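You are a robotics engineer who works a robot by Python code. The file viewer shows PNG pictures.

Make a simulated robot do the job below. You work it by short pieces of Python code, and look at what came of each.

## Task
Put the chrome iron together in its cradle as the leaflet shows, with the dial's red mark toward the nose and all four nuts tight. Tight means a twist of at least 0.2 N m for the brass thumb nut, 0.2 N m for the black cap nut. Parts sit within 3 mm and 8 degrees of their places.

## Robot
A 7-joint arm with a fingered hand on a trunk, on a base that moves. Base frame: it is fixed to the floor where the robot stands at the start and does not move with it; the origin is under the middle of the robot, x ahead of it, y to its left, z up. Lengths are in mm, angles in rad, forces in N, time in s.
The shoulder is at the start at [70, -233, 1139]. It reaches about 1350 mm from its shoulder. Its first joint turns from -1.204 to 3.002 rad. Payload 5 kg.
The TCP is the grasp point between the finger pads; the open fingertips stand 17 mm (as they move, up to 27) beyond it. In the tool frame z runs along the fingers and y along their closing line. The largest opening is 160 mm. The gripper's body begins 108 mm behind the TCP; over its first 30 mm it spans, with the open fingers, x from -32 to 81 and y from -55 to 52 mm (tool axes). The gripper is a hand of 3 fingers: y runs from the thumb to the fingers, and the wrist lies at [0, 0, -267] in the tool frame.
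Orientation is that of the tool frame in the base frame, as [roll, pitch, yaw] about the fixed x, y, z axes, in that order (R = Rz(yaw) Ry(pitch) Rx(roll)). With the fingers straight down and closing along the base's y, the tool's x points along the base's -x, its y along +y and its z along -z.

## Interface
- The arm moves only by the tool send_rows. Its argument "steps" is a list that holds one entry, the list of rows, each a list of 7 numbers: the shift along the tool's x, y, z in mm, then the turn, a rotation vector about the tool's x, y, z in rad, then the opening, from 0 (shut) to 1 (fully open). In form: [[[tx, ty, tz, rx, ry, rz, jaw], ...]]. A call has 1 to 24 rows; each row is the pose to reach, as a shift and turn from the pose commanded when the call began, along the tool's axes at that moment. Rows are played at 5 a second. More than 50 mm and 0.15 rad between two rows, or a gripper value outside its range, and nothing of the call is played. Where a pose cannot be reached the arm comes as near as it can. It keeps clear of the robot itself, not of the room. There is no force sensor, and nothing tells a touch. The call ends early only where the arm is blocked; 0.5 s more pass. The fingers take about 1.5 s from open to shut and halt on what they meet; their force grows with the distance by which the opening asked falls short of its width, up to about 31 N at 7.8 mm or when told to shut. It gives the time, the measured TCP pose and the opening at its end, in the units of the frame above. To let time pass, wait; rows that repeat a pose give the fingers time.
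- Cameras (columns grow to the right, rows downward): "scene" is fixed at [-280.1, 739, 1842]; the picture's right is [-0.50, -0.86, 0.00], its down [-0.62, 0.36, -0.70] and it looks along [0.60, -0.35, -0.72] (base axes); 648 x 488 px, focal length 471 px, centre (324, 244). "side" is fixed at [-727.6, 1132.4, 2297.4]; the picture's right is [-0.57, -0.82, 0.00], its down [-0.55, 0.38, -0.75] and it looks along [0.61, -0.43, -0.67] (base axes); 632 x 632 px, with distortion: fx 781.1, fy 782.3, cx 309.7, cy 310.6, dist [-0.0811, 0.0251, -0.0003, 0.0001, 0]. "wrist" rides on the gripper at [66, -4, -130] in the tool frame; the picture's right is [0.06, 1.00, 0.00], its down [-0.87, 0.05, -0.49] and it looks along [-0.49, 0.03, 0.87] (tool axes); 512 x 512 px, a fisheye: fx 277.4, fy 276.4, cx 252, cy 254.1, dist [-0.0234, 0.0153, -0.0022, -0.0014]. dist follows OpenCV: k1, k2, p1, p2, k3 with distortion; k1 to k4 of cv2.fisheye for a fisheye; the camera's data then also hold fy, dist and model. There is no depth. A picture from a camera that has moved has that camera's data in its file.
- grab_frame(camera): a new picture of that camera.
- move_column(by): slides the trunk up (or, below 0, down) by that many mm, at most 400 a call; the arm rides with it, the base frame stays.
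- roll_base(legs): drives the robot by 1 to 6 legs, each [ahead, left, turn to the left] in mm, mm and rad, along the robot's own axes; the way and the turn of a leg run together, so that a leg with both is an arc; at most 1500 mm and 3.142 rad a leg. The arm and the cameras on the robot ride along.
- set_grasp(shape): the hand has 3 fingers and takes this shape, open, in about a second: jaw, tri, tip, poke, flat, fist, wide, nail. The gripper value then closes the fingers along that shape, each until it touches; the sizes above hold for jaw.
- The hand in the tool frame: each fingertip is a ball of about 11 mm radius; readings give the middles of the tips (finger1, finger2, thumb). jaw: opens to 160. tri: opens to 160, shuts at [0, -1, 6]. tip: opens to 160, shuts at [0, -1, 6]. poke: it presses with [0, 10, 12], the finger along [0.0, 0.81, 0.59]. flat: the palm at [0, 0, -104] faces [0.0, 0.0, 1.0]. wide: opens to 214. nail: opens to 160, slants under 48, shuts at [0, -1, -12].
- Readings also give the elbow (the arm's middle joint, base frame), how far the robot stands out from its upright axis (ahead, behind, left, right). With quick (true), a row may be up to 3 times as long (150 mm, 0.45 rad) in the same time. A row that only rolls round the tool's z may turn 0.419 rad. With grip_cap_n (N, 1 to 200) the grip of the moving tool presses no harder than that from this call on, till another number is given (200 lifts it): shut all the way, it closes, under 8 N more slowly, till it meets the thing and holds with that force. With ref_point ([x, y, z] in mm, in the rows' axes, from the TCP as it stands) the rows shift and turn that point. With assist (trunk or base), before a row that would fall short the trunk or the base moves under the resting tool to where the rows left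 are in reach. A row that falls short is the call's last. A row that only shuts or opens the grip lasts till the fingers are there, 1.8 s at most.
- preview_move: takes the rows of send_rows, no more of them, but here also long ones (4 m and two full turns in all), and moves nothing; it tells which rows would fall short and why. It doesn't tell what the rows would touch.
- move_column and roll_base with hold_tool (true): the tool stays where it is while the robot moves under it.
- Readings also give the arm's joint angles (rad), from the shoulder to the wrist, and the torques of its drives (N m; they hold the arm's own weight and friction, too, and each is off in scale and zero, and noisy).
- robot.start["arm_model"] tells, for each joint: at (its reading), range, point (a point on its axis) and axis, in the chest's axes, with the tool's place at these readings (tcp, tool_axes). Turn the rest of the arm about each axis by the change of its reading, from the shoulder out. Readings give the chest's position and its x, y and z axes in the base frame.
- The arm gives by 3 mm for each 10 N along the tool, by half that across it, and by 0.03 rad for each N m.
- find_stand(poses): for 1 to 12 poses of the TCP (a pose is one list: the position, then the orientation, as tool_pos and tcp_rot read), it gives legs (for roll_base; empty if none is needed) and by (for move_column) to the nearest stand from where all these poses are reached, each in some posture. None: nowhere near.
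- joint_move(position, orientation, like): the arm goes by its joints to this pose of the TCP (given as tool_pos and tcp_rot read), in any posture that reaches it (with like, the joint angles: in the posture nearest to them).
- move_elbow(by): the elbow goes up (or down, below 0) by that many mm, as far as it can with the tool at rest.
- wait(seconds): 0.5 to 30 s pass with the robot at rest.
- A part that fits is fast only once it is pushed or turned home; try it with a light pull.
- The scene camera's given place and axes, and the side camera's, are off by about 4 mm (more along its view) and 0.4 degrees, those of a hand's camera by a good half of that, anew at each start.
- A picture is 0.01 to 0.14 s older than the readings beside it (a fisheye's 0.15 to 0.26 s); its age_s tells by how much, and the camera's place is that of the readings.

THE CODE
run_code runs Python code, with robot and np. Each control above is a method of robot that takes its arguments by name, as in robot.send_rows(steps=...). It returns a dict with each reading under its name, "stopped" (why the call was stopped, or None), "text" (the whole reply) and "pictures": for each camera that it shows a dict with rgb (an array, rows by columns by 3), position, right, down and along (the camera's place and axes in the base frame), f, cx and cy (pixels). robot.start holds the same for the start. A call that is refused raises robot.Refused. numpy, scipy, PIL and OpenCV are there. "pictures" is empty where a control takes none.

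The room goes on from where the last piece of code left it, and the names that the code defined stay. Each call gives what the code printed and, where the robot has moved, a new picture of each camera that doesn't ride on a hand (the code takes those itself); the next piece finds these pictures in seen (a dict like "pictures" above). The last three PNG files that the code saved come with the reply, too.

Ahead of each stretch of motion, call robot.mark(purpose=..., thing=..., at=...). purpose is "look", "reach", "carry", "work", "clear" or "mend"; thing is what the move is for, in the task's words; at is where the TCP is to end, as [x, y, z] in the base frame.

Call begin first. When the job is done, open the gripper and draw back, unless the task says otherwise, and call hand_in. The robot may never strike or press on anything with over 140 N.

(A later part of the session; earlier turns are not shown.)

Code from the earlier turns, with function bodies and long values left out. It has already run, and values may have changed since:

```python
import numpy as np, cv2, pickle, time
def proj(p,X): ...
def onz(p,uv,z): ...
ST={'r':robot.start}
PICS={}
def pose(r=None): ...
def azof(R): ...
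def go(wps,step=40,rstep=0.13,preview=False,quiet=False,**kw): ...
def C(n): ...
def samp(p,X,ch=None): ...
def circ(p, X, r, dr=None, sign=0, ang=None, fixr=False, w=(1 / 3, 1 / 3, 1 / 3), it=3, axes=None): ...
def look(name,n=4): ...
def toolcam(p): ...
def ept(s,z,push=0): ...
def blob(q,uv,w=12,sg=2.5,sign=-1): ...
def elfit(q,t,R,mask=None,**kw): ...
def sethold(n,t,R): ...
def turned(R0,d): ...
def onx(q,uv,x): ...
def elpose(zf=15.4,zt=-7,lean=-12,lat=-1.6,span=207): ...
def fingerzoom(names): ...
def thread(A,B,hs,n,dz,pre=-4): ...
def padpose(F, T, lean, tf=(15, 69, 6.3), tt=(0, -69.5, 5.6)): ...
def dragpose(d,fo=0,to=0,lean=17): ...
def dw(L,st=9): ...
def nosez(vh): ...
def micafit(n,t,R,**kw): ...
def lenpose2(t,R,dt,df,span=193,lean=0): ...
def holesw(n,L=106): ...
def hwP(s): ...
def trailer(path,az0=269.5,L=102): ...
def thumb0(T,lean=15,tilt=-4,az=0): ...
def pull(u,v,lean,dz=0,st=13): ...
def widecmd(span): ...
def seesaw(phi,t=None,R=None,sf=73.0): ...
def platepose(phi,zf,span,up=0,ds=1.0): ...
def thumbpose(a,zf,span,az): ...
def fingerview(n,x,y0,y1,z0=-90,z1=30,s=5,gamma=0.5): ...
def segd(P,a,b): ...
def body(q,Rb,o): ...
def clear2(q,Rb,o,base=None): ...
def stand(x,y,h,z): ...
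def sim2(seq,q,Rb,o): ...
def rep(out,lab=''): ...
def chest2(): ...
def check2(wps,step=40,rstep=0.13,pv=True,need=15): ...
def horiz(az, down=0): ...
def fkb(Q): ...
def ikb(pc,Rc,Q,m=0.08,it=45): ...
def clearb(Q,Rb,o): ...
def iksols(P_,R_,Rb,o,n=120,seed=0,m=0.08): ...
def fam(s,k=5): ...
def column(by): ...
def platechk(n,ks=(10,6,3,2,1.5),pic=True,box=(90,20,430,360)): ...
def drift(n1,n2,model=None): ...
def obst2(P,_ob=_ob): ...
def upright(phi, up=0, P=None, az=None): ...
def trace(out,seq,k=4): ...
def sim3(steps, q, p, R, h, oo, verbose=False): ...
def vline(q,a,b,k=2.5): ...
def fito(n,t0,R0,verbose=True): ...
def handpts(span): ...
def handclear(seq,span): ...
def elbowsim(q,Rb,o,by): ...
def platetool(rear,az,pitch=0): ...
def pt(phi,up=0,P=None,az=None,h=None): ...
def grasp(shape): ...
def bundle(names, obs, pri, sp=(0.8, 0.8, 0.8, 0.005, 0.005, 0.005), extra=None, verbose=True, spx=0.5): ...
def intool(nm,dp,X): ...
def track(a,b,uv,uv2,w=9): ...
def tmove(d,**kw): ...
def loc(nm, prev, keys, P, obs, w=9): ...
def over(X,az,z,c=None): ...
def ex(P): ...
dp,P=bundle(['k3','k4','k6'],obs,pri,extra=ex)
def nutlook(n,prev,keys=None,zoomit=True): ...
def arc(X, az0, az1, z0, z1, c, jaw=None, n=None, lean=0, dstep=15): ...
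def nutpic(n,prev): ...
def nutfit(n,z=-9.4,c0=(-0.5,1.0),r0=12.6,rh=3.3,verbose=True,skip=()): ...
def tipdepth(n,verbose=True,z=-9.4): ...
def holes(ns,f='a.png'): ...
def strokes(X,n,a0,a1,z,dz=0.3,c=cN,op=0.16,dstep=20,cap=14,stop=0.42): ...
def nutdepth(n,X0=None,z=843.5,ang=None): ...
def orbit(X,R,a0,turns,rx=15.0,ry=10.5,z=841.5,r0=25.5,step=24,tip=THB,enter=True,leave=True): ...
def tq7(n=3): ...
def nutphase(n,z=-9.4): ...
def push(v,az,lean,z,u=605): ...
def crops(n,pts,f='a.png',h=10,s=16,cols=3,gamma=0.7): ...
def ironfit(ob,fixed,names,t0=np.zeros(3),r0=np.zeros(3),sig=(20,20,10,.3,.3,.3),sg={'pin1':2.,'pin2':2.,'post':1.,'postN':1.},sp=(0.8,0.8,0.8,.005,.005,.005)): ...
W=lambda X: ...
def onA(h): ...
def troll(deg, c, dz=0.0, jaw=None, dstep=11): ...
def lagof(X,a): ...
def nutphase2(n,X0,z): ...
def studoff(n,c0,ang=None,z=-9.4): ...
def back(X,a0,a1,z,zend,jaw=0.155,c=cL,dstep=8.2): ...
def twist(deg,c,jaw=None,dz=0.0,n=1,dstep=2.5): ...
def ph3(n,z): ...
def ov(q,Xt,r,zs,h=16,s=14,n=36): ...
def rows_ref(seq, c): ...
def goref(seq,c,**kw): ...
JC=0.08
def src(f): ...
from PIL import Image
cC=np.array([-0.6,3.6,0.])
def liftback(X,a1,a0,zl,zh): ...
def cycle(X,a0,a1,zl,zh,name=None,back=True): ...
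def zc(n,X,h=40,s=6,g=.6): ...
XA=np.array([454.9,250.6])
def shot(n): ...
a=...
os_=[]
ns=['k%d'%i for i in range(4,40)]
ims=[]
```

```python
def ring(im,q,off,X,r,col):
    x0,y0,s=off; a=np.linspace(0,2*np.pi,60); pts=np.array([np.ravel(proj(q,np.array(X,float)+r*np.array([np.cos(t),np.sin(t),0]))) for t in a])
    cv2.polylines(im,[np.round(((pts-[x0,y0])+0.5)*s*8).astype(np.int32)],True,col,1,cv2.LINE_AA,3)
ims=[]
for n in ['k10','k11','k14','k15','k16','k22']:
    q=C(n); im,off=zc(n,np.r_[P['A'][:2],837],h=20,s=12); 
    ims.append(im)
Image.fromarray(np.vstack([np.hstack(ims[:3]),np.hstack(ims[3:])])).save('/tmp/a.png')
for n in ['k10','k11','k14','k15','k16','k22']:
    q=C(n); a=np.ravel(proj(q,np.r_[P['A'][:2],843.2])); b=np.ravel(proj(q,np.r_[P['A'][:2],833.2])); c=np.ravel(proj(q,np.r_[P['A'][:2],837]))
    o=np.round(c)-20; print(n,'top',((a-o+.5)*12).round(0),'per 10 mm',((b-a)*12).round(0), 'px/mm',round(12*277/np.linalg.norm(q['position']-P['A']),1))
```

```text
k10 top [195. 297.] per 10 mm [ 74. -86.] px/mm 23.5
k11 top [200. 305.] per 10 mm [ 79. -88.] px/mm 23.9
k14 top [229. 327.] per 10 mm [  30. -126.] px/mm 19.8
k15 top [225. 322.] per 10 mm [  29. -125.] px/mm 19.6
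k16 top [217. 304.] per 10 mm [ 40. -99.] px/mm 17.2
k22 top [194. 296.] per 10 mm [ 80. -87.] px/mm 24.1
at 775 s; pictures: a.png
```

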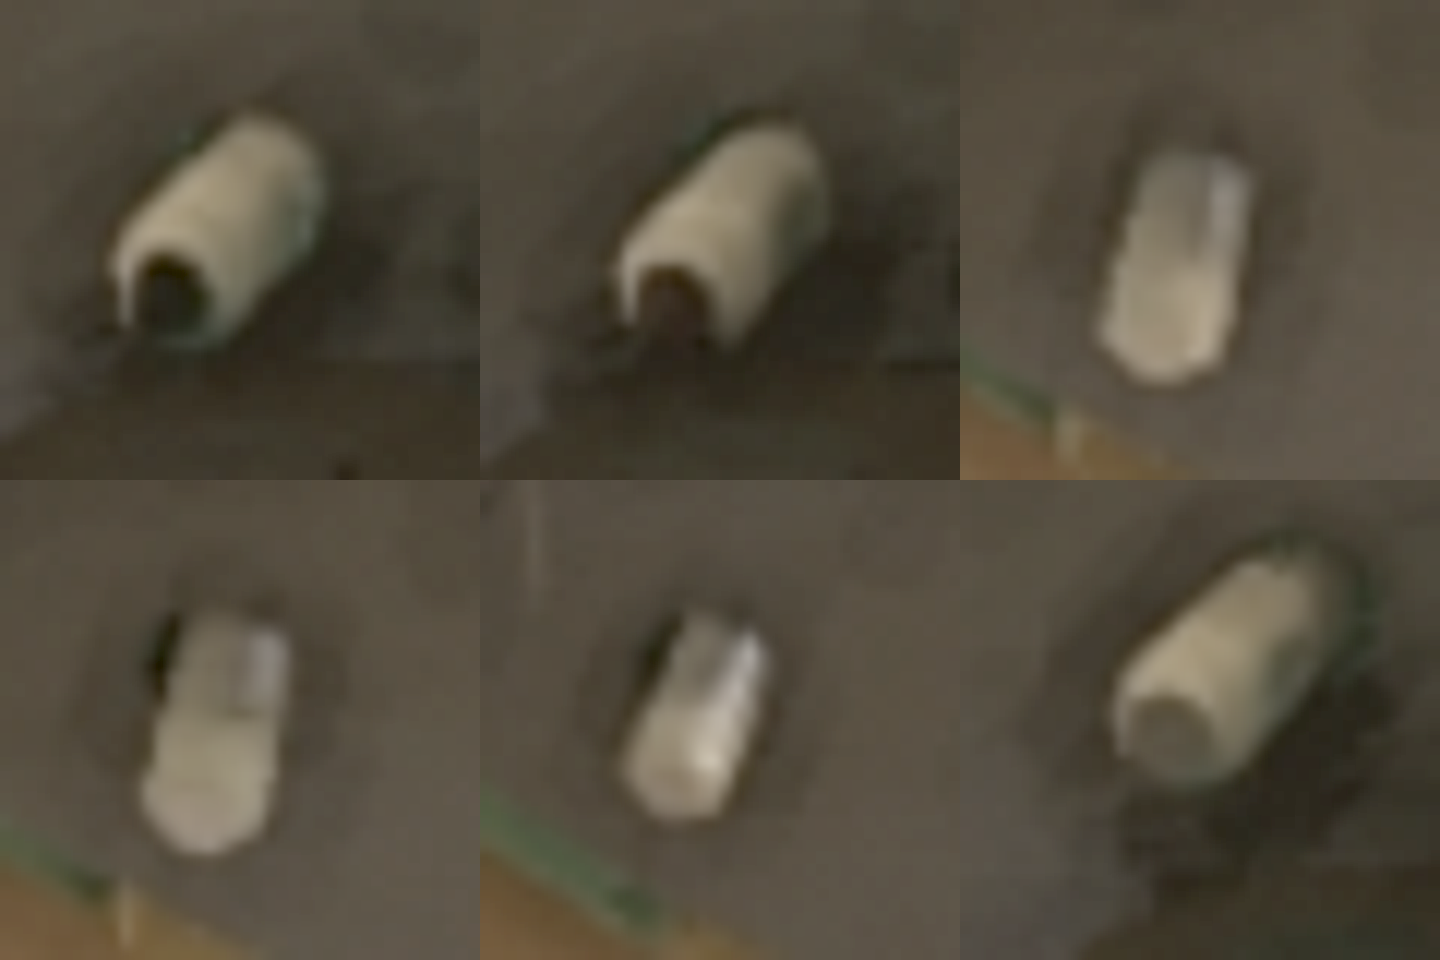

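```python
ims=[]
for n,px in [('k0',(249,222)),('k1',None),('k2',None),('k24',(225,193)),('k25',(225,195)),('k26',None)]:
    q=C(n)
    if px is None: px=(252,251)
    X=onz(q,np.array(px,float),809); X=np.ravel(X)
    X,r,e=circ(q,X,12.5,dr=4,sign=-1,w=(.6,.4,-1),it=4)
    d=X-q['position']; print(n,X.round(1),'r %.2f'%r,'angle %.1f'%np.degrees(np.arctan2(np.hypot(*d[:2]),-d[2])),'L %.0f'%np.linalg.norm(d))
    e1=np.r_[d[:2],0]/np.hypot(*d[:2]); e2=np.cross([0,0,1],e1)
    s=12; g=np.arange(-20,20,1/s); U_,V_=np.meshgrid(g,g); Y=X+V_[...,None]*e1+U_[...,None]*e2
    o=samp(q,Y); o=np.ascontiguousarray((255*(np.clip(o,0,255)/255.)**.55).astype(np.uint8)); cv2.putText(o,n,(5,20),0,0.7,(255,255,0),2); ims.append(o)
Image.fromarray(np.vstack([np.hstack(ims[:3]),np.hstack(ims[3:])])).save('/tmp/a.png')
```

```text
k0 [474.7 528.2 809. ] r 12.74 angle 23.6 L 170
k1 [475.5 525.4 809. ] r 12.68 angle 29.0 L 138
k2 [485.4 530.1 809. ] r 14.68 angle 28.9 L 160
k24 [605.2 -27.3 809. ] r 12.48 angle 33.7 L 185
k25 [ 608.5 -120.1  809. ] r 12.67 angle 23.6 L 131
k26 [ 609.9 -119.1  809. ] r 12.32 angle 29.1 L 139
at 775 s; pictures: a.png
```

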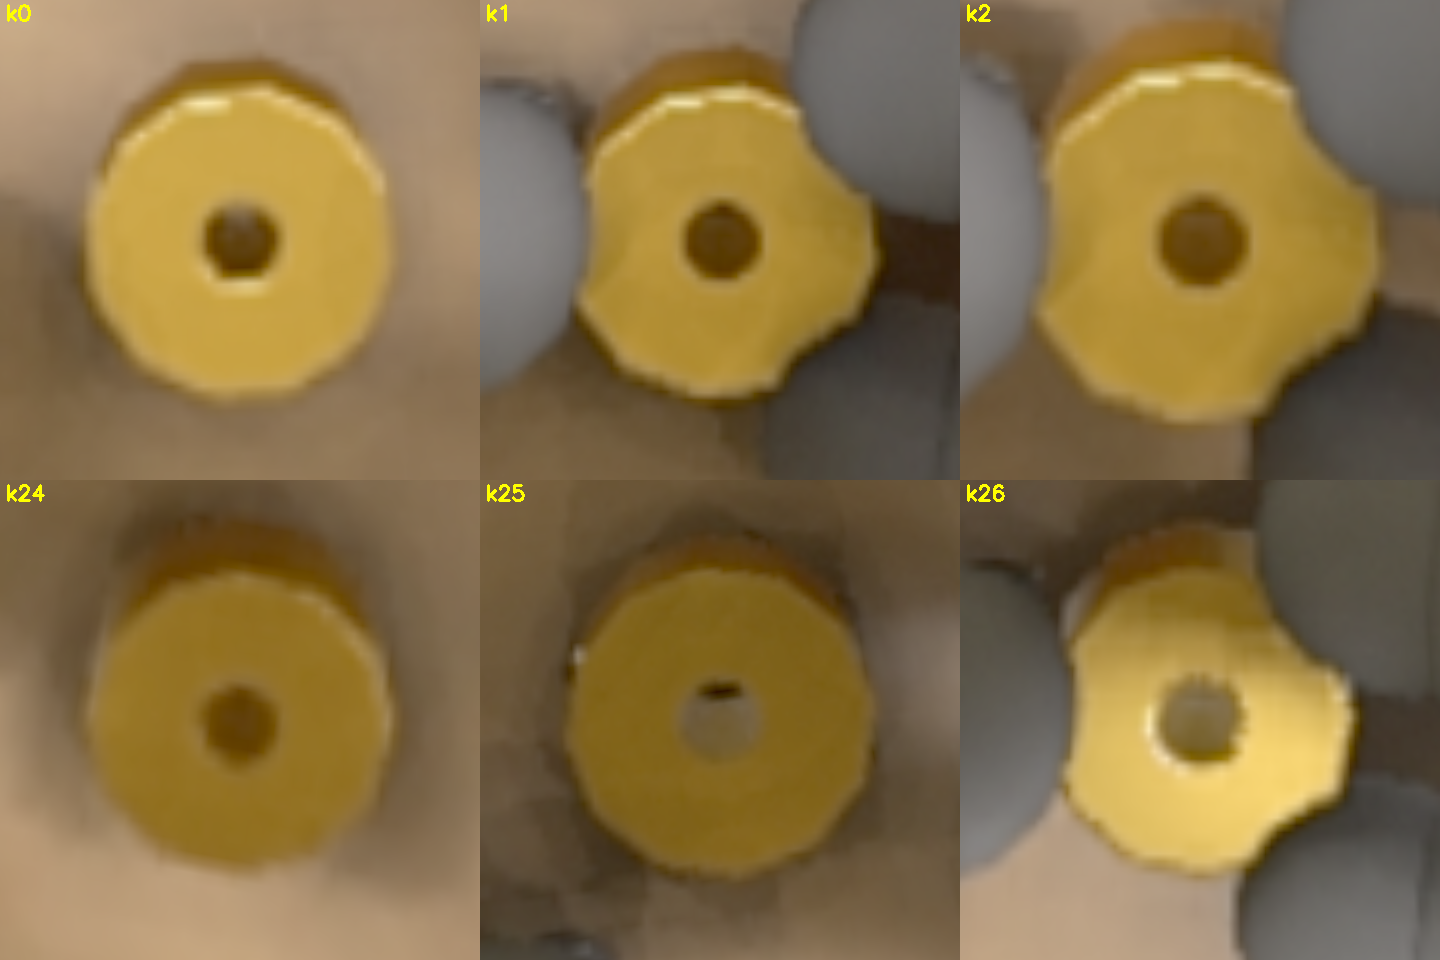

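```python
XA=np.array([455.1,250.8])
s=liftback(XA,275,334,846,859)+arc(XA,334,334,860,845,cC,jaw=JC,n=2)
r=goref(s,cC)
ims=[shot('k83')]
a=334
for i,b in enumerate([320,306]):
    r=goref(arc(XA,a,b,845,845,cC,jaw=0.02,dstep=7),cC); a=b; print('j7 at end',r['joint torques'][6],r['fingertips'],r['opening'])
    ims.append(shot('k%d'%(84+i)))
Image.fromarray(np.hstack(ims)).save('/tmp/a.png')
```

```text
-- k83 [457.8 253.7 849.4] j7 0.16 [[14.3, 16.8, 6.5], [-14.3, 16.1, 6.2], [0.4, -19.1, 3.6]] 14.7
[-0.25  3.66  8.1 ] 12.512479669976772
k83 az 333.9 centre [-0.23  3.7 ] apothem 12.40 vertex in tool 24.6 world 9.3 res 0.07 92
j7 at end 0.46 [[14.3, 16.8, 6.5], [-14.7, 18.5, 5.3], [-0.4, -18.9, 5.1]] 14.8
-- k84 [458.5 253.5 851.3] j7 0.38 [[14.3, 16.8, 6.5], [-15.2, 17.1, 5.5], [-0.4, -18.9, 5.1]] 14.8
[-1.42  3.34 10.  ] 12.741434748226062
k84 az 320.5 centre [-1.36  3.36] apothem 12.60 vertex in tool 19.0 world 1.5 res 0.08 94
j7 at end 0.03 [[14.3, 16.8, 6.5], [-15.2, 17.1, 5.5], [-0.4, -18.9, 5.1]] 14.9
-- k85 [460.1 251.8 849.7] j7 0.11 [[14.3, 16.8, 6.5], [-15.2, 17.1, 5.5], [-0.4, -18.9, 5.1]] 14.5
[-0.79  3.6   8.4 ] 12.563333386415387
k85 az 306.1 centre [-0.77  3.63] apothem 12.46 vertex in tool 22.6 world 13.6 res 0.07 89
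at 784 s; pictures: scene, side, a.png
```

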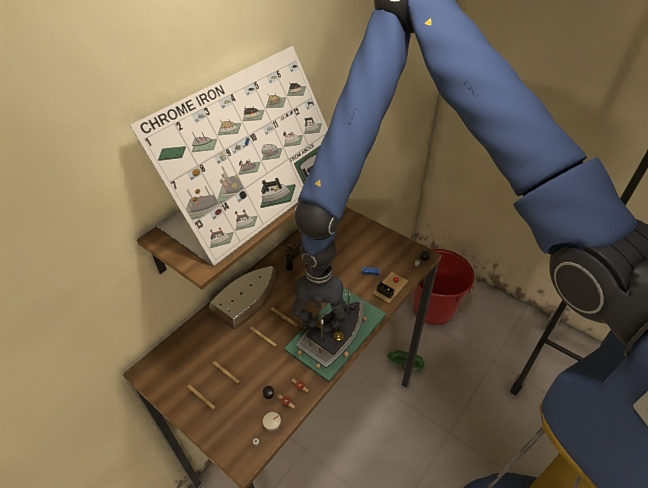

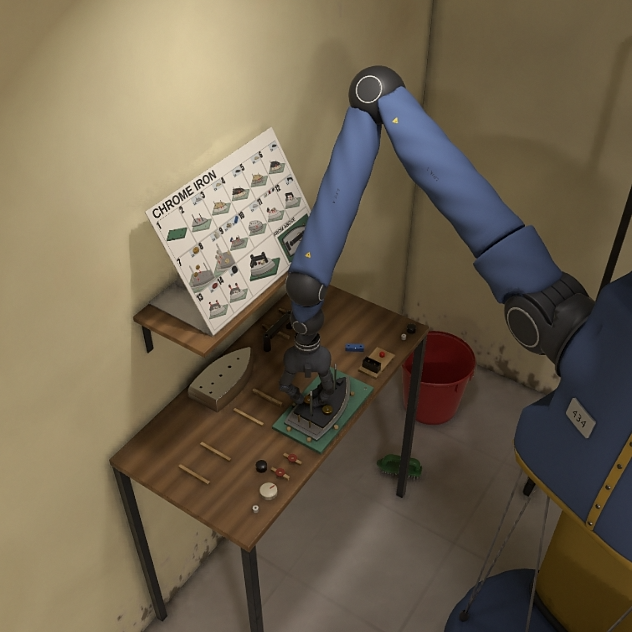

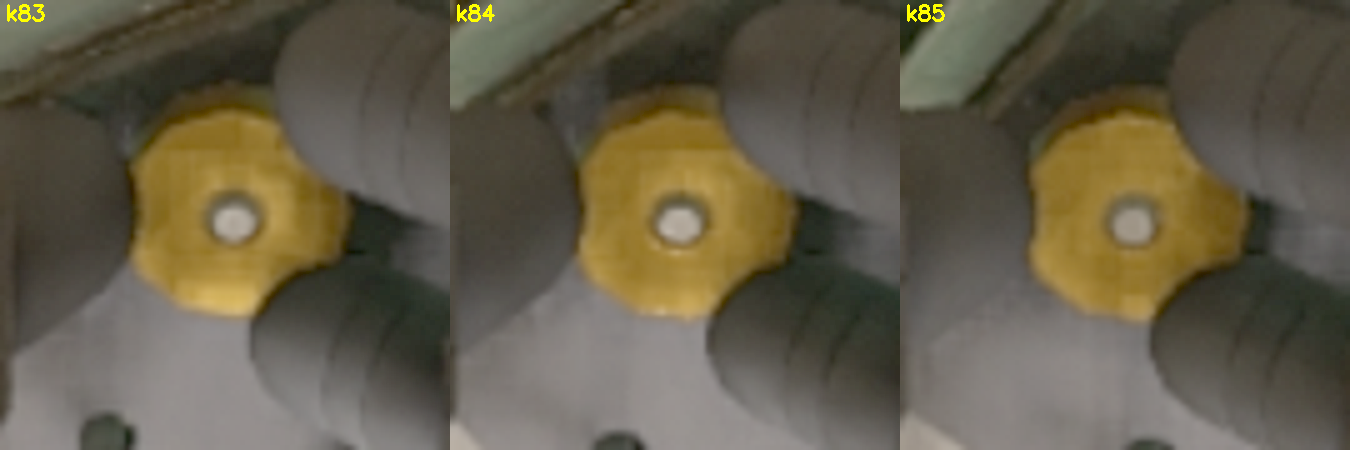

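```python
ims=[]
for i,b in enumerate([291,275]):
    r=goref(arc(XA,a,b,845,845,cC,jaw=0.02,dstep=8),cC); a=b; print('j7 at end',r['joint torques'][6],r['fingertips'],r['opening'])
    ims.append(shot('k%d'%(86+i)))
ang_=list(range(-55,20,5))+list(range(165,240,5))+[85,90,95]
for n in ['k83','k85','k86','k87']: studoff(n,(-.7,3.3),ang=ang_,z=8.5)
Image.fromarray(np.hstack(ims)).save('/tmp/a.png')
```

```text
j7 at end 0.18 [[14.3, 16.8, 6.5], [-14.6, 18.1, 5.5], [0.0, -21.4, 5.7]] 14.9
-- k86 [460.2 251.7 850.7] j7 0.18 [[14.3, 16.8, 6.5], [-14.6, 18.1, 5.5], [0.0, -21.4, 5.7]] 14.9
[-1.36  2.55  9.4 ] 12.716623903625859
k86 az 291.4 centre [-1.35  2.55] apothem 12.59 vertex in tool 11.3 world 10.1 res 0.06 101
j7 at end 0.12 [[14.3, 16.8, 6.5], [-14.7, 17.2, 6.0], [-0.5, -20.5, 5.2]] 14.8
-- k87 [460.5 249.7 849. ] j7 0.12 [[14.3, 16.8, 6.5], [-14.7, 17.2, 6.0], [-0.5, -20.5, 5.2]] 14.8
[-0.01  2.62  7.7 ] 12.588672978843448
k87 az 275.0 centre [-0.01  2.62] apothem 12.46 vertex in tool 6.8 world 28.2 res 0.07 97
k83 nut [-0.45  3.68] r 12.55 disc [-0.78  0.11] r 2.08
k85 nut [-0.84  3.6 ] r 12.57 disc [-0.7   0.07] r 2.10
k86 nut [-0.92  2.52] r 12.63 disc [-0.75  0.16] r 2.13
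k87 nut [-0.4   2.66] r 12.66 disc [-0.65  0.09] r 2.05
at 790 s; pictures: scene, side, a.png
```

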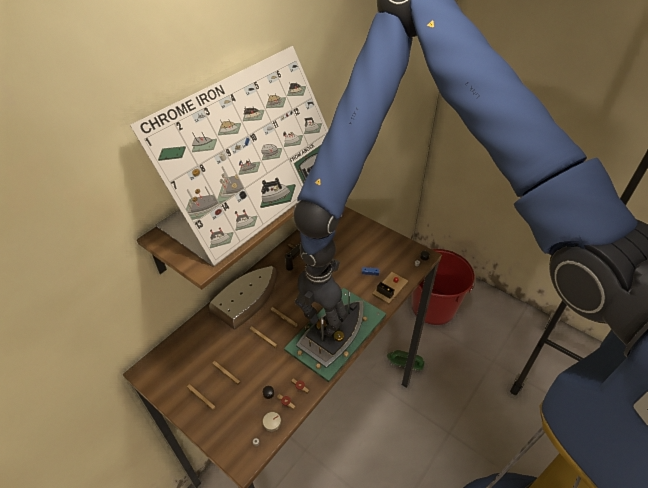

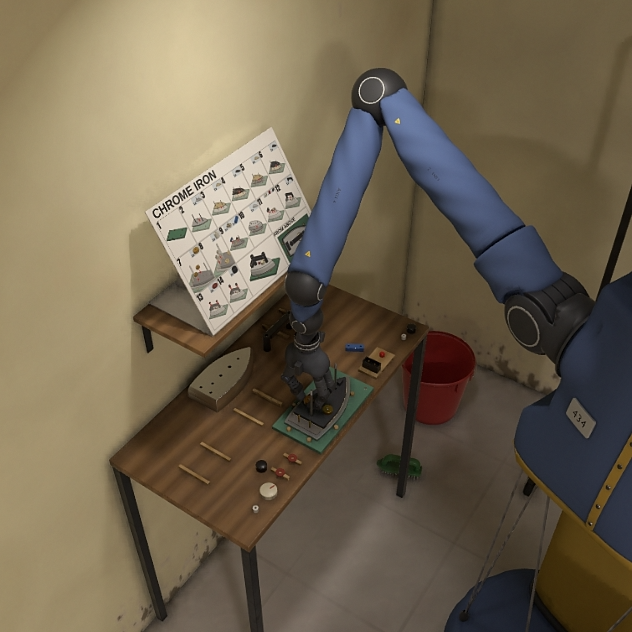

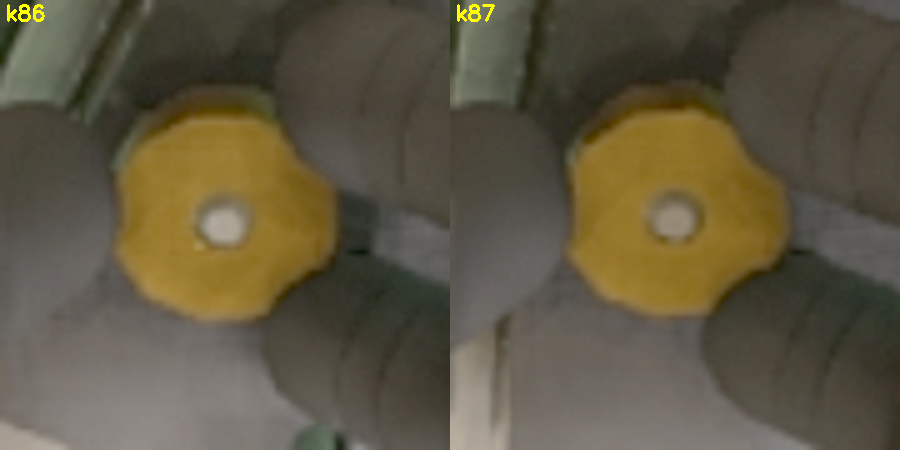

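```python
go([(ST['cp'],ST['cR'],0.2)],quiet=True)
ims=[shot('k88')]
s=arc(XA,275,275,845,855,cC,jaw=0.2,n=1)+arc(XA,275,345,855,855,cC,jaw=0.2,dstep=18)
r=goref(s,cC)
ims.append(shot('k89'))
for n in ['k88','k89']: nutphase2(n,P['A'],841.5)
Image.fromarray(np.hstack(ims)).save('/tmp/a.png')
```

```text
-- k88 [457.4 251.8 850.8] j7 0.13 [[15.2, 26.3, 6.2], [-14.6, 27.8, 5.6], [0.2, -27.8, 5.2]] 34.3
[-0.01  1.78  9.5 ] 12.703489594938771
k88 az 275.2 centre [0.02 1.76] apothem 12.58 vertex in tool 5.0 world 0.2 res 0.05 101
-- k89 [458.8 252.  854.6] j7 0.08 [[14.9, 25.8, 6.5], [-14.5, 27.1, 6.2], [0.2, -27.8, 5.2]] 32.4
[-1.19  3.11 13.3 ] 12.583535738605638
k89 az 344.9 centre [-1.17  3.17] apothem 12.46 vertex in tool 15.5 world 29.3 res 0.08 101
k88 centre [455.51 251.51] apothem 12.56 world vertex 29.5 180
k89 centre [457.03 249.19] apothem 12.41 world vertex 29.3 180
at 797 s; pictures: scene, side, a.png
```

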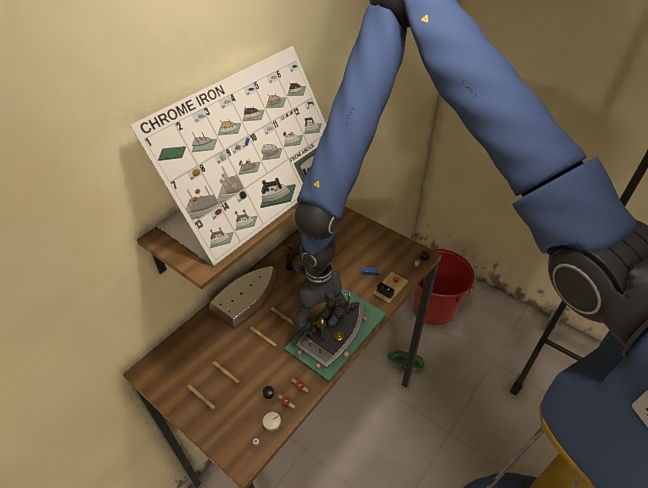

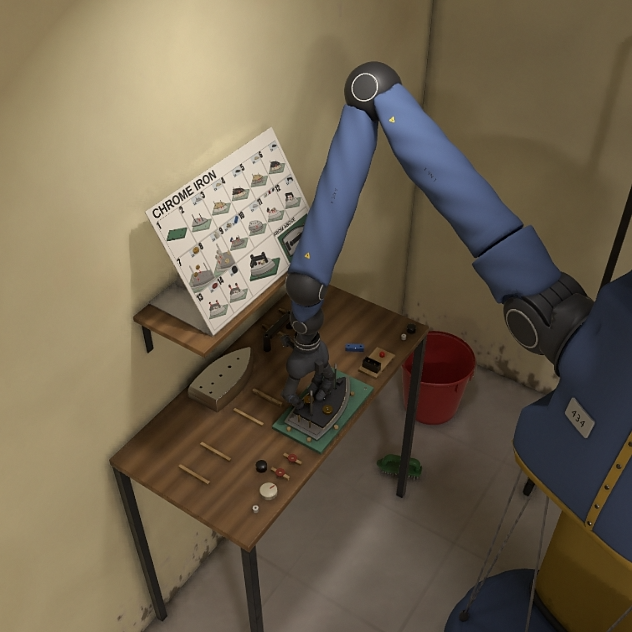

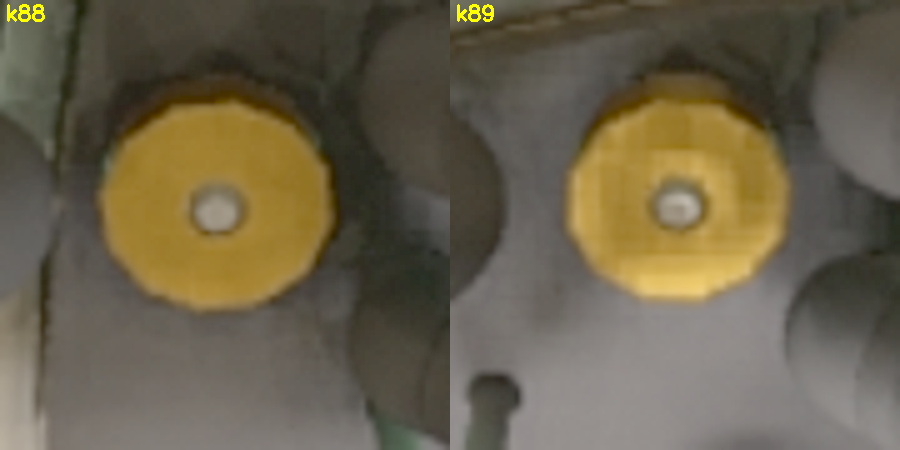

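```python
XA=np.array([455.1,250.3])
r=goref(arc(XA,345,345,855,846,cC,jaw=0.2,n=1),cC)
ims=[shot('k90')]
go([(ST['cp'],ST['cR'],0.02)],quiet=True)
ims.append(shot('k91'))
a=345
for i,b in enumerate([339,333,327,321]):
    r=goref(arc(XA,a,b,846,846,cC,jaw=0.02,dstep=6),cC); a=b; print('j7 at end',r['joint torques'][6],r['fingertips'],r['opening'])
    ims.append(shot('k%d'%(92+i)))
Image.fromarray(np.vstack([np.hstack(ims[:3]),np.hstack(ims[3:])])).save('/tmp/a.png')
```

```text
-- k90 [459.7 252.5 849.6] j7 0.23 [[14.3, 27.1, 6.1], [-15.0, 26.6, 6.5], [0.3, -28.4, 4.0]] 34.1
[-1.18  2.89  8.3 ] 12.467673150532772
k90 az 345.2 centre [-1.14  2.94] apothem 12.35 vertex in tool 17.3 world 28.0 res 0.06 101
-- k91 [458.8 254.  851. ] j7 0.05 [[15.1, 14.0, 6.6], [-15.0, 16.2, 7.1], [0.0, -17.8, 4.9]] 10.1
[-1.46  3.98  9.7 ] 12.459172063118226
k91 az 344.9 centre [-1.43  4.14] apothem 12.43 vertex in tool 14.6 world 0.3 res 0.09 82
j7 at end 0.62 [[14.9, 2.1, 1.2], [-15.5, 15.2, 6.6], [0.2, -5.9, -0.8]] 6.0
-- k92 [460.7 255.3 853.1] j7 0.2 [[14.9, 2.1, 1.2], [-15.5, 15.2, 6.6], [0.6, -5.8, -0.6]] 5.9
[-1.18  0.78 11.8 ] 14.650885469150607
k92 az 339.4 centre [-1.42  0.94] apothem 14.26 vertex in tool 24.0 world 15.4 res 0.28 53
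j7 at end 0.25 [[14.9, 2.1, 1.2], [-15.5, 16.0, 6.4], [0.6, -5.8, -0.6]] 6.6
-- k93 [461.  254.9 853.4] j7 0.38 [[15.6, 2.3, 2.7], [-15.5, 16.0, 6.4], [0.4, -5.8, 0.5]] 4.9
[ 1.12  2.38 12.1 ] 13.466558153596072
k93 az 333.4 centre [1.06 2.41] apothem 13.33 vertex in tool 13.8 world 19.6 res 0.17 42
j7 at end 0.06 [[15.1, 2.5, 2.2], [-14.8, 15.2, 6.5], [0.4, -5.8, 0.5]] 5.8
-- k94 [460.9 254.  853.1] j7 0.17 [[15.8, 2.9, 2.9], [-14.8, 15.2, 6.5], [0.4, -5.8, 0.5]] 5.4
[-1.5  -1.38 11.8 ] 12.395619453658895
k94 az 327.1 centre [-0.31 -0.45] apothem 12.08 vertex in tool 1.2 world 25.9 res 0.20 42
j7 at end 0.2 [[15.6, 0.7, 1.8], [-14.9, 14.4, 6.8], [0.4, -5.8, 0.5]] 5.5
-- k95 [461.3 254.  852.9] j7 0.18 [[15.6, 0.7, 1.8], [-14.9, 14.4, 6.8], [0.4, -5.8, 0.5]] 5.5
[ 1.46  1.45 11.6 ] 13.886097602233122
k95 az 321.0 centre [-1.23 -2.07] apothem 12.54 vertex in tool 3.3 world 17.7 res 0.19 49
at 805 s; pictures: scene, side, a.png
```

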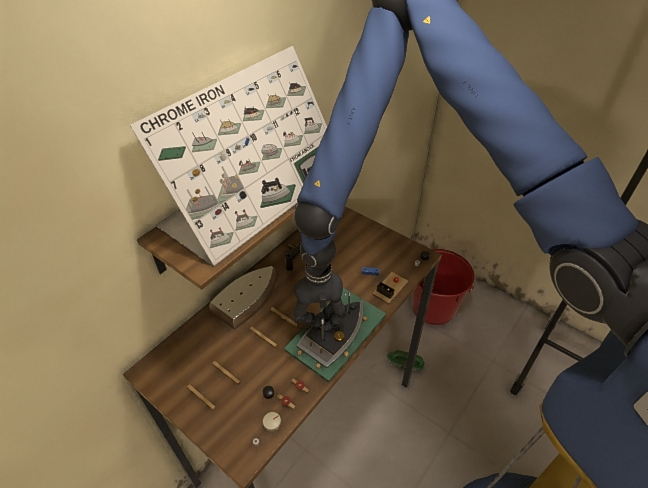

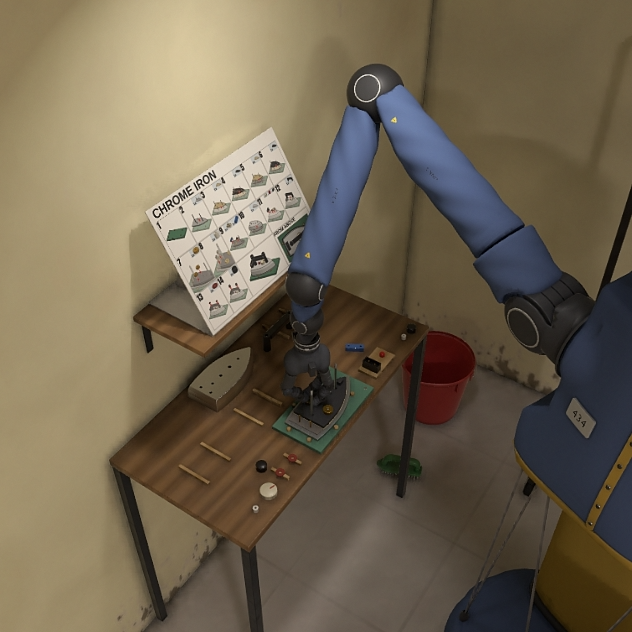

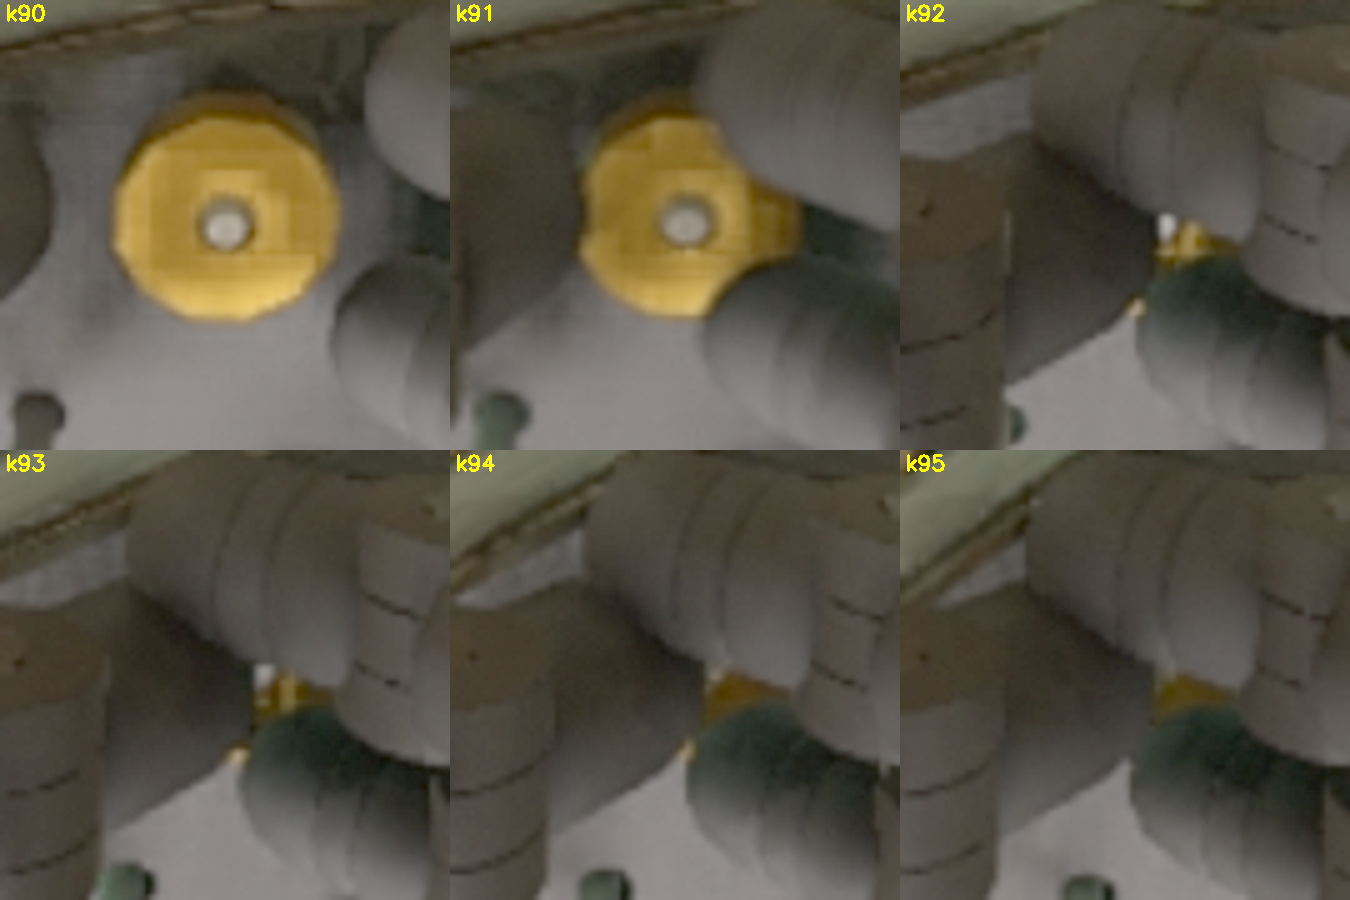

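```python
go([(ST['cp'],ST['cR'],0.2)],quiet=True)
ims=[shot('k96')]
nutphase2('k96',P['A'],841.5)
for n in ['k88','k89','k90','k96']: studoff(n,(-.7,2.5),z=9)
Image.fromarray(np.hstack(ims)).save('/tmp/a.png')
```

```text
-- k96 [458.4 250.2 850.1] j7 0.25 [[14.2, 27.3, 6.4], [-15.7, 28.5, 6.2], [-0.6, -27.7, 5.6]] 34.2
[-3.62  0.83  8.8 ] 12.640373313869867
k96 az 321.0 centre [-3.55  0.88] apothem 12.53 vertex in tool 11.1 world 9.9 res 0.07 101
k96 centre [455.07 251.47] apothem 12.45 world vertex 11.2 180
k88 nut [0.24 1.77] r 12.66 disc [-0.59  0.06] r 2.11
k89 nut [0.93 3.  ] r 12.20 disc [-0.64  0.1 ] r 2.09
k90 nut [-1.47  2.97] r 12.51 disc [-0.82  0.01] r 2.08
k96 nut [-3.7   0.88] r 12.62 disc [-0.74  0.09] r 2.08
at 807 s; pictures: scene, side, a.png
```

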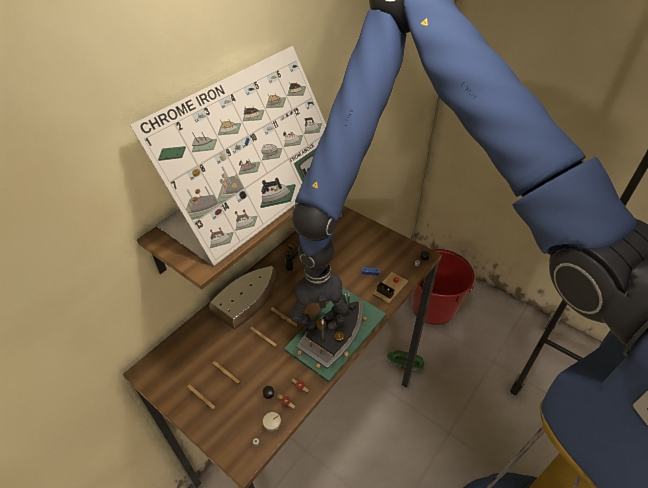

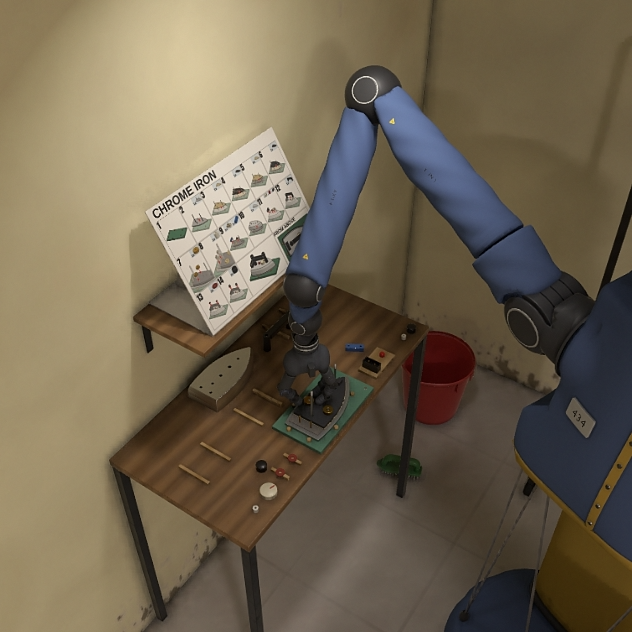

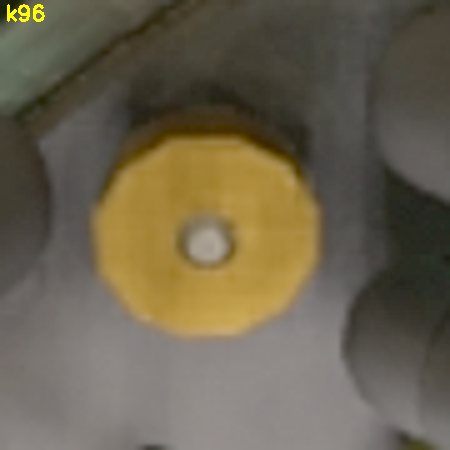

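```python
R=ST['cR']; dt=R@np.array([-2.6,-2.0,0]); XA=XA+dt[:2]; print(XA)
r=goref(arc(XA,321,321,846,847.5,cC,jaw=0.14,n=1),cC,grip_cap_n=10)
go([(ST['cp'],ST['cR'],0.0)],quiet=True)
ims=[shot('k97')]
a=321
for i,b in enumerate([312,303,294,285,276]):
    r=goref(arc(XA,a,b,847.5,847.5,cC,jaw=0.0,dstep=5),cC); a=b; print('j7 at end',r['joint torques'][6],r['fingertips'],r['opening'])
    ims.append(shot('k%d'%(98+i)))
    if r['opening']<8: break
while len(ims)<6: ims.append(ims[0]*0)
Image.fromarray(np.vstack([np.hstack(ims[:3]),np.hstack(ims[3:])])).save('/tmp/a.png')
```

```text
[454.34 253.49]
-- k97 [460.5 252.9 848.9] j7 -0.66 [[15.2, 14.2, 3.4], [-14.6, 19.8, 3.4], [0.2, -20.6, 5.6]] 19.4
[-3.19  4.89  7.6 ] 12.566200537578124
k97 az 319.4 centre [-3.15  4.85] apothem 12.44 vertex in tool 3.3 world 16.1 res 0.08 85
j7 at end -0.3 [[14.4, 12.9, 3.7], [-14.9, 18.8, 3.8], [0.1, -18.8, 3.4]] 17.9
-- k98 [459.5 255.1 849.6] j7 0.1 [[15.6, 15.6, 5.1], [-15.0, 16.1, 5.2], [0.0, -12.7, 1.7]] 14.1
[-0.34  5.56  8.3 ] 12.48542343229736
k98 az 311.9 centre [-0.36  5.53] apothem 12.42 vertex in tool 19.2 world 22.7 res 0.09 62
j7 at end 0.42 [[14.9, 17.4, 6.0], [-15.3, 12.6, 5.3], [-0.4, -11.5, 0.9]] 12.4
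-- k99 [462.  256.4 850.6] j7 0.49 [[14.9, 17.4, 6.0], [-15.3, 9.6, 3.8], [0.0, -10.8, 1.8]] 11.2
[2.84 5.47 9.3 ] 9.95533309976618
k99 az 303.3 centre [1.41 0.71] apothem 10.57 vertex in tool 2.2 world 1.2 res 0.20 34
j7 at end 0.77 [[14.9, 17.4, 6.0], [-14.4, 9.7, 4.1], [0.0, -10.8, 1.8]] 11.2
-- k100 [461.7 254.  849.3] j7 0.52 [[14.8, 15.6, 6.6], [-14.8, 9.4, 2.9], [0.0, -10.8, 1.8]] 11.2
[1.67 4.99 8.  ] 11.195560210559783
k100 az 294.5 centre [-0.74  3.68] apothem 12.20 vertex in tool 24.2 world 0.3 res 0.20 48
j7 at end 0.38 [[14.3, 15.1, 4.7], [-15.3, 10.8, 4.3], [0.2, -11.9, 2.2]] 10.9
-- k101 [464.1 254.5 849.6] j7 0.54 [[15.0, 15.1, 6.3], [-15.3, 10.8, 4.3], [-0.1, -12.6, 3.4]] 10.9
[0.22 7.47 8.3 ] 12.53532795555486
k101 az 285.6 centre [0.72 3.2 ] apothem 9.65 vertex in tool 12.0 world 3.6 res 0.22 36
j7 at end -0.13 [[15.3, 12.9, 5.0], [-14.3, 16.3, 6.3], [-0.1, -12.1, 1.8]] 10.7
-- k102 [461.4 251.9 852.1] j7 0.15 [[14.7, 9.5, 2.8], [-14.1, 14.6, 6.8], [0.0, -9.6, 1.4]] 9.3
[-1.14  1.54 10.8 ] 12.634064634057916
k102 az 276.1 centre [-1.11  1.36] apothem 12.30 vertex in tool 3.4 world 2.7 res 0.17 53
at 822 s; pictures: scene, side, a.png
```

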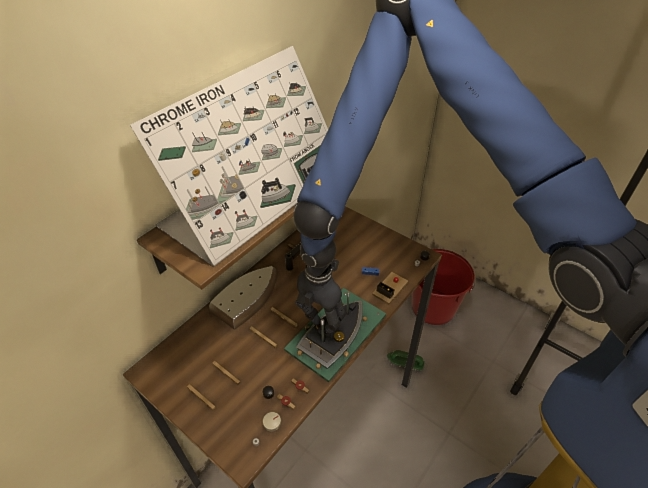

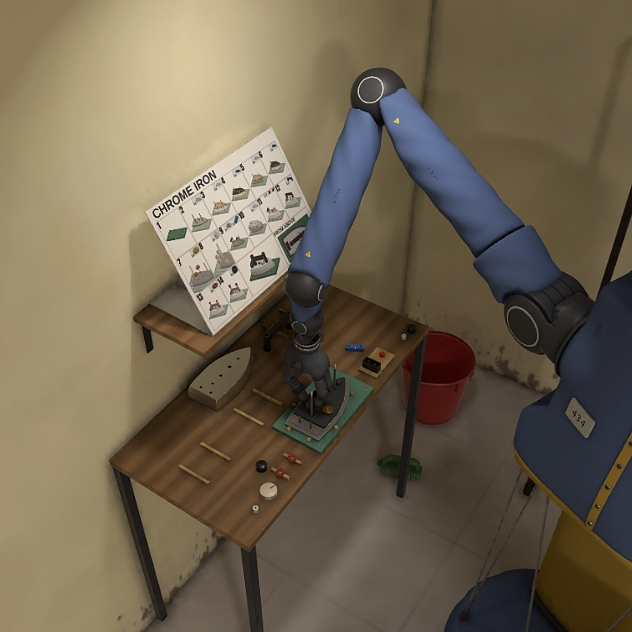

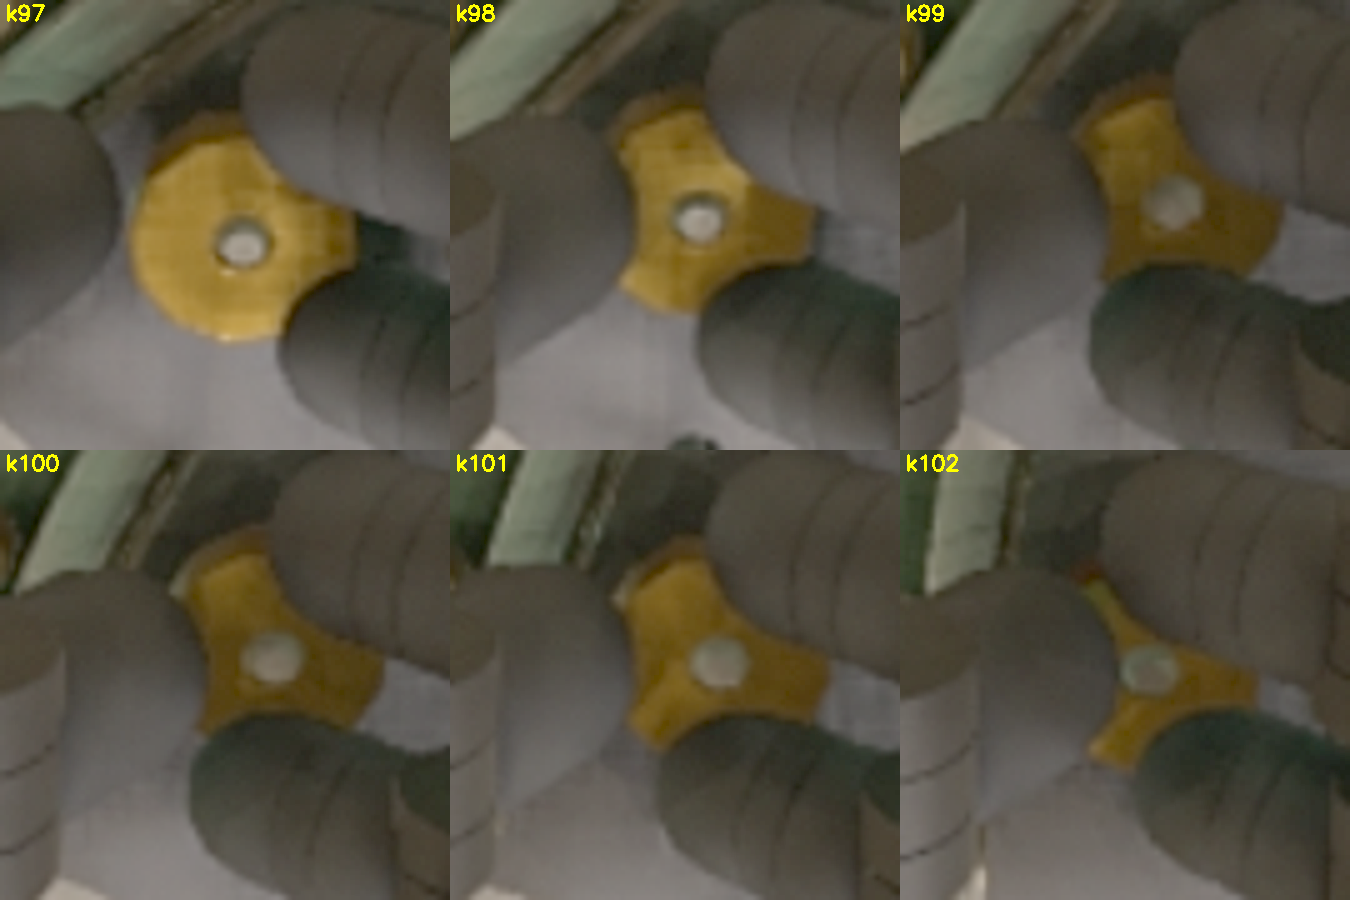

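```python
def free(n,X0=None):
    look(n,2); p,R=pose(); qt=toolcam(PICS[n]); z=p[2]-841.3
    Xt,r,e=circ(qt,[-0.6,3,z],12.5,dr=5,sign=-1,w=(.6,.4,-1),it=5)
    X=p+R@Xt; print('--',n,'tcp',p.round(1),'az %.0f'%azof(R),'nut in tool',Xt[:2].round(1),'world',X[:2].round(1),end=' ')
    nutphase2(n,X,841.3); studoff(n,Xt,z=z)
    im=np.array(Image.fromarray(PICS[n]['rgb'][195:285,210:300]).resize((450,450),Image.BICUBIC)); im=np.ascontiguousarray((255*(im/255.)**.55).astype(np.uint8)); cv2.putText(im,n,(5,20),0,0.7,(255,255,0),2); return im,Xt
go([(ST['cp'],ST['cR'],0.2)],quiet=True,grip_cap_n=20)
im,Xt=free('k103'); ims=[im]
r=goref(arc(XA,276,276,847.5,855,cC,jaw=0.2,n=1)+arc(XA,276,376,855,855,cC,jaw=0.2,dstep=20),cC)
im,Xt=free('k104'); ims.append(im)
Image.fromarray(np.hstack(ims)).save('/tmp/a.png')
```

```text
-- k103 tcp [458.9 251.8 851.7] az 276 nut in tool [-1.3  3.2] world [455.5 252.6] k103 centre [455.48 252.61] apothem 12.64 world vertex 25.2 180
k103 nut [-1.26  3.22] r 12.79 disc [-0.6   0.12] r 2.14
-- k104 tcp [456.2 255.2 853.6] az 16 nut in tool [-2.   3.9] world [455.4 250.8] k104 centre [455.4  250.81] apothem 12.32 world vertex 24.7 180
k104 nut [-1.97  3.92] r 12.46 disc [ 0.04 -0.34] r 2.71
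at 827 s; pictures: scene, side, a.png
```

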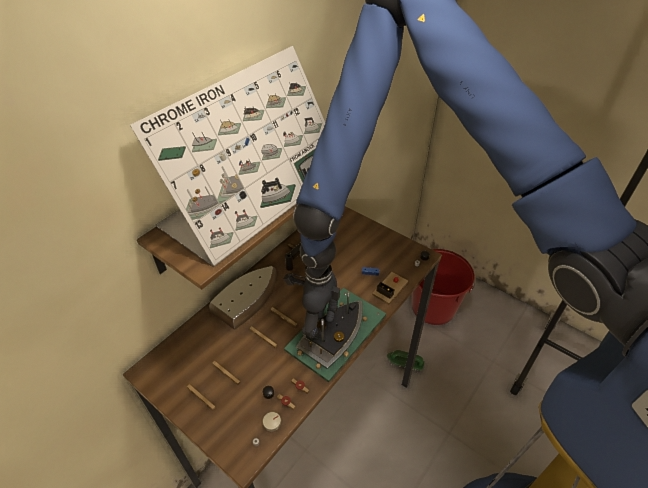

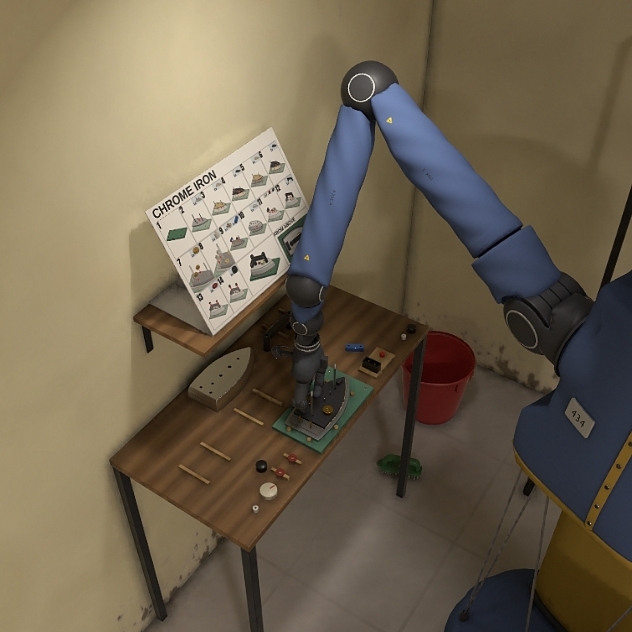

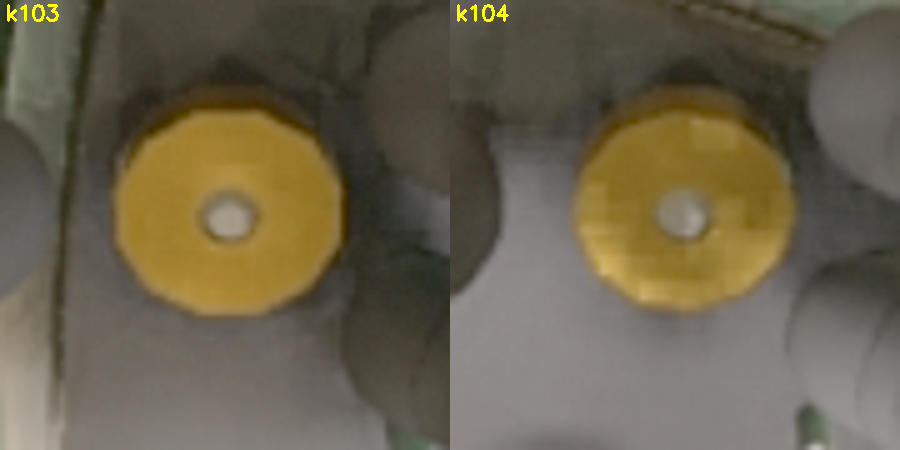

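```python
XA=np.array([453.6,252.3]); 
def cyc(X,a0,a1,zl,jc,name,zh=854.5,back=True,dstep=17.5,op=0.18):
    s=arc(X,a0,a0,zh,zl,cC,jaw=0.13,n=1)+arc(X,a0,a0,zl,zl,cC,jaw=jc,n=1)+arc(X,a0,a1,zl,zl,cC,jaw=jc,dstep=dstep)
    r=goref(s,cC)
    p,R=pose(); print('end z %.1f lag %.1f j7 %.2f'%(p[2],(azof(R)-a1+180)%360-180,r['joint torques'][6]),r['fingertips'],r['opening'],(p-ST['cp']).round(1))
    if r['stopped']: return None
    go([(ST['cp'],ST['cR'],op)],quiet=True)
    im,Xt=free(name)
    if back: r=goref(arc(X,a1,a1,zl,zh,cC,jaw=op,n=1)+arc(X,a1,a0,zh,zh,cC,jaw=op,dstep=21),cC)
    return im
ims=[]
for i in range(2):
    ims.append(cyc(XA,376,275,848,0.075,'k%d'%(105+i)))
Image.fromarray(np.hstack(ims)).save('/tmp/a.png')
```

```text
end z 853.2 lag 0.4 j7 0.33 [[14.4, 4.0, 1.1], [-15.2, 20.8, 6.5], [-0.1, -6.8, -1.1]] 11.9 [ 5.8 -3.   5.2]
-- k105 tcp [458.8 251.6 850.6] az 275 nut in tool [-2.   2.2] world [456.4 253.4] k105 centre [456.41 253.34] apothem 12.57 world vertex 16.4 180
k105 nut [-1.99  2.18] r 12.71 disc [-0.78  0.03] r 2.12
end z 852.9 lag 0.2 j7 0.22 [[15.6, 5.4, 1.3], [-15.1, 18.2, 7.2], [1.1, -8.6, -0.2]] 11.0 [ 3.6 -1.4  4.9]
-- k106 tcp [457.9 250.9 851.4] az 275 nut in tool [-1.3  1.1] world [456.7 252. ] k106 centre [456.63 251.99] apothem 12.63 world vertex 12.6 180
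k106 nut [-1.32  1.12] r 12.77 disc [-0.74  0.06] r 2.02
at 838 s; pictures: scene, side, a.png
```

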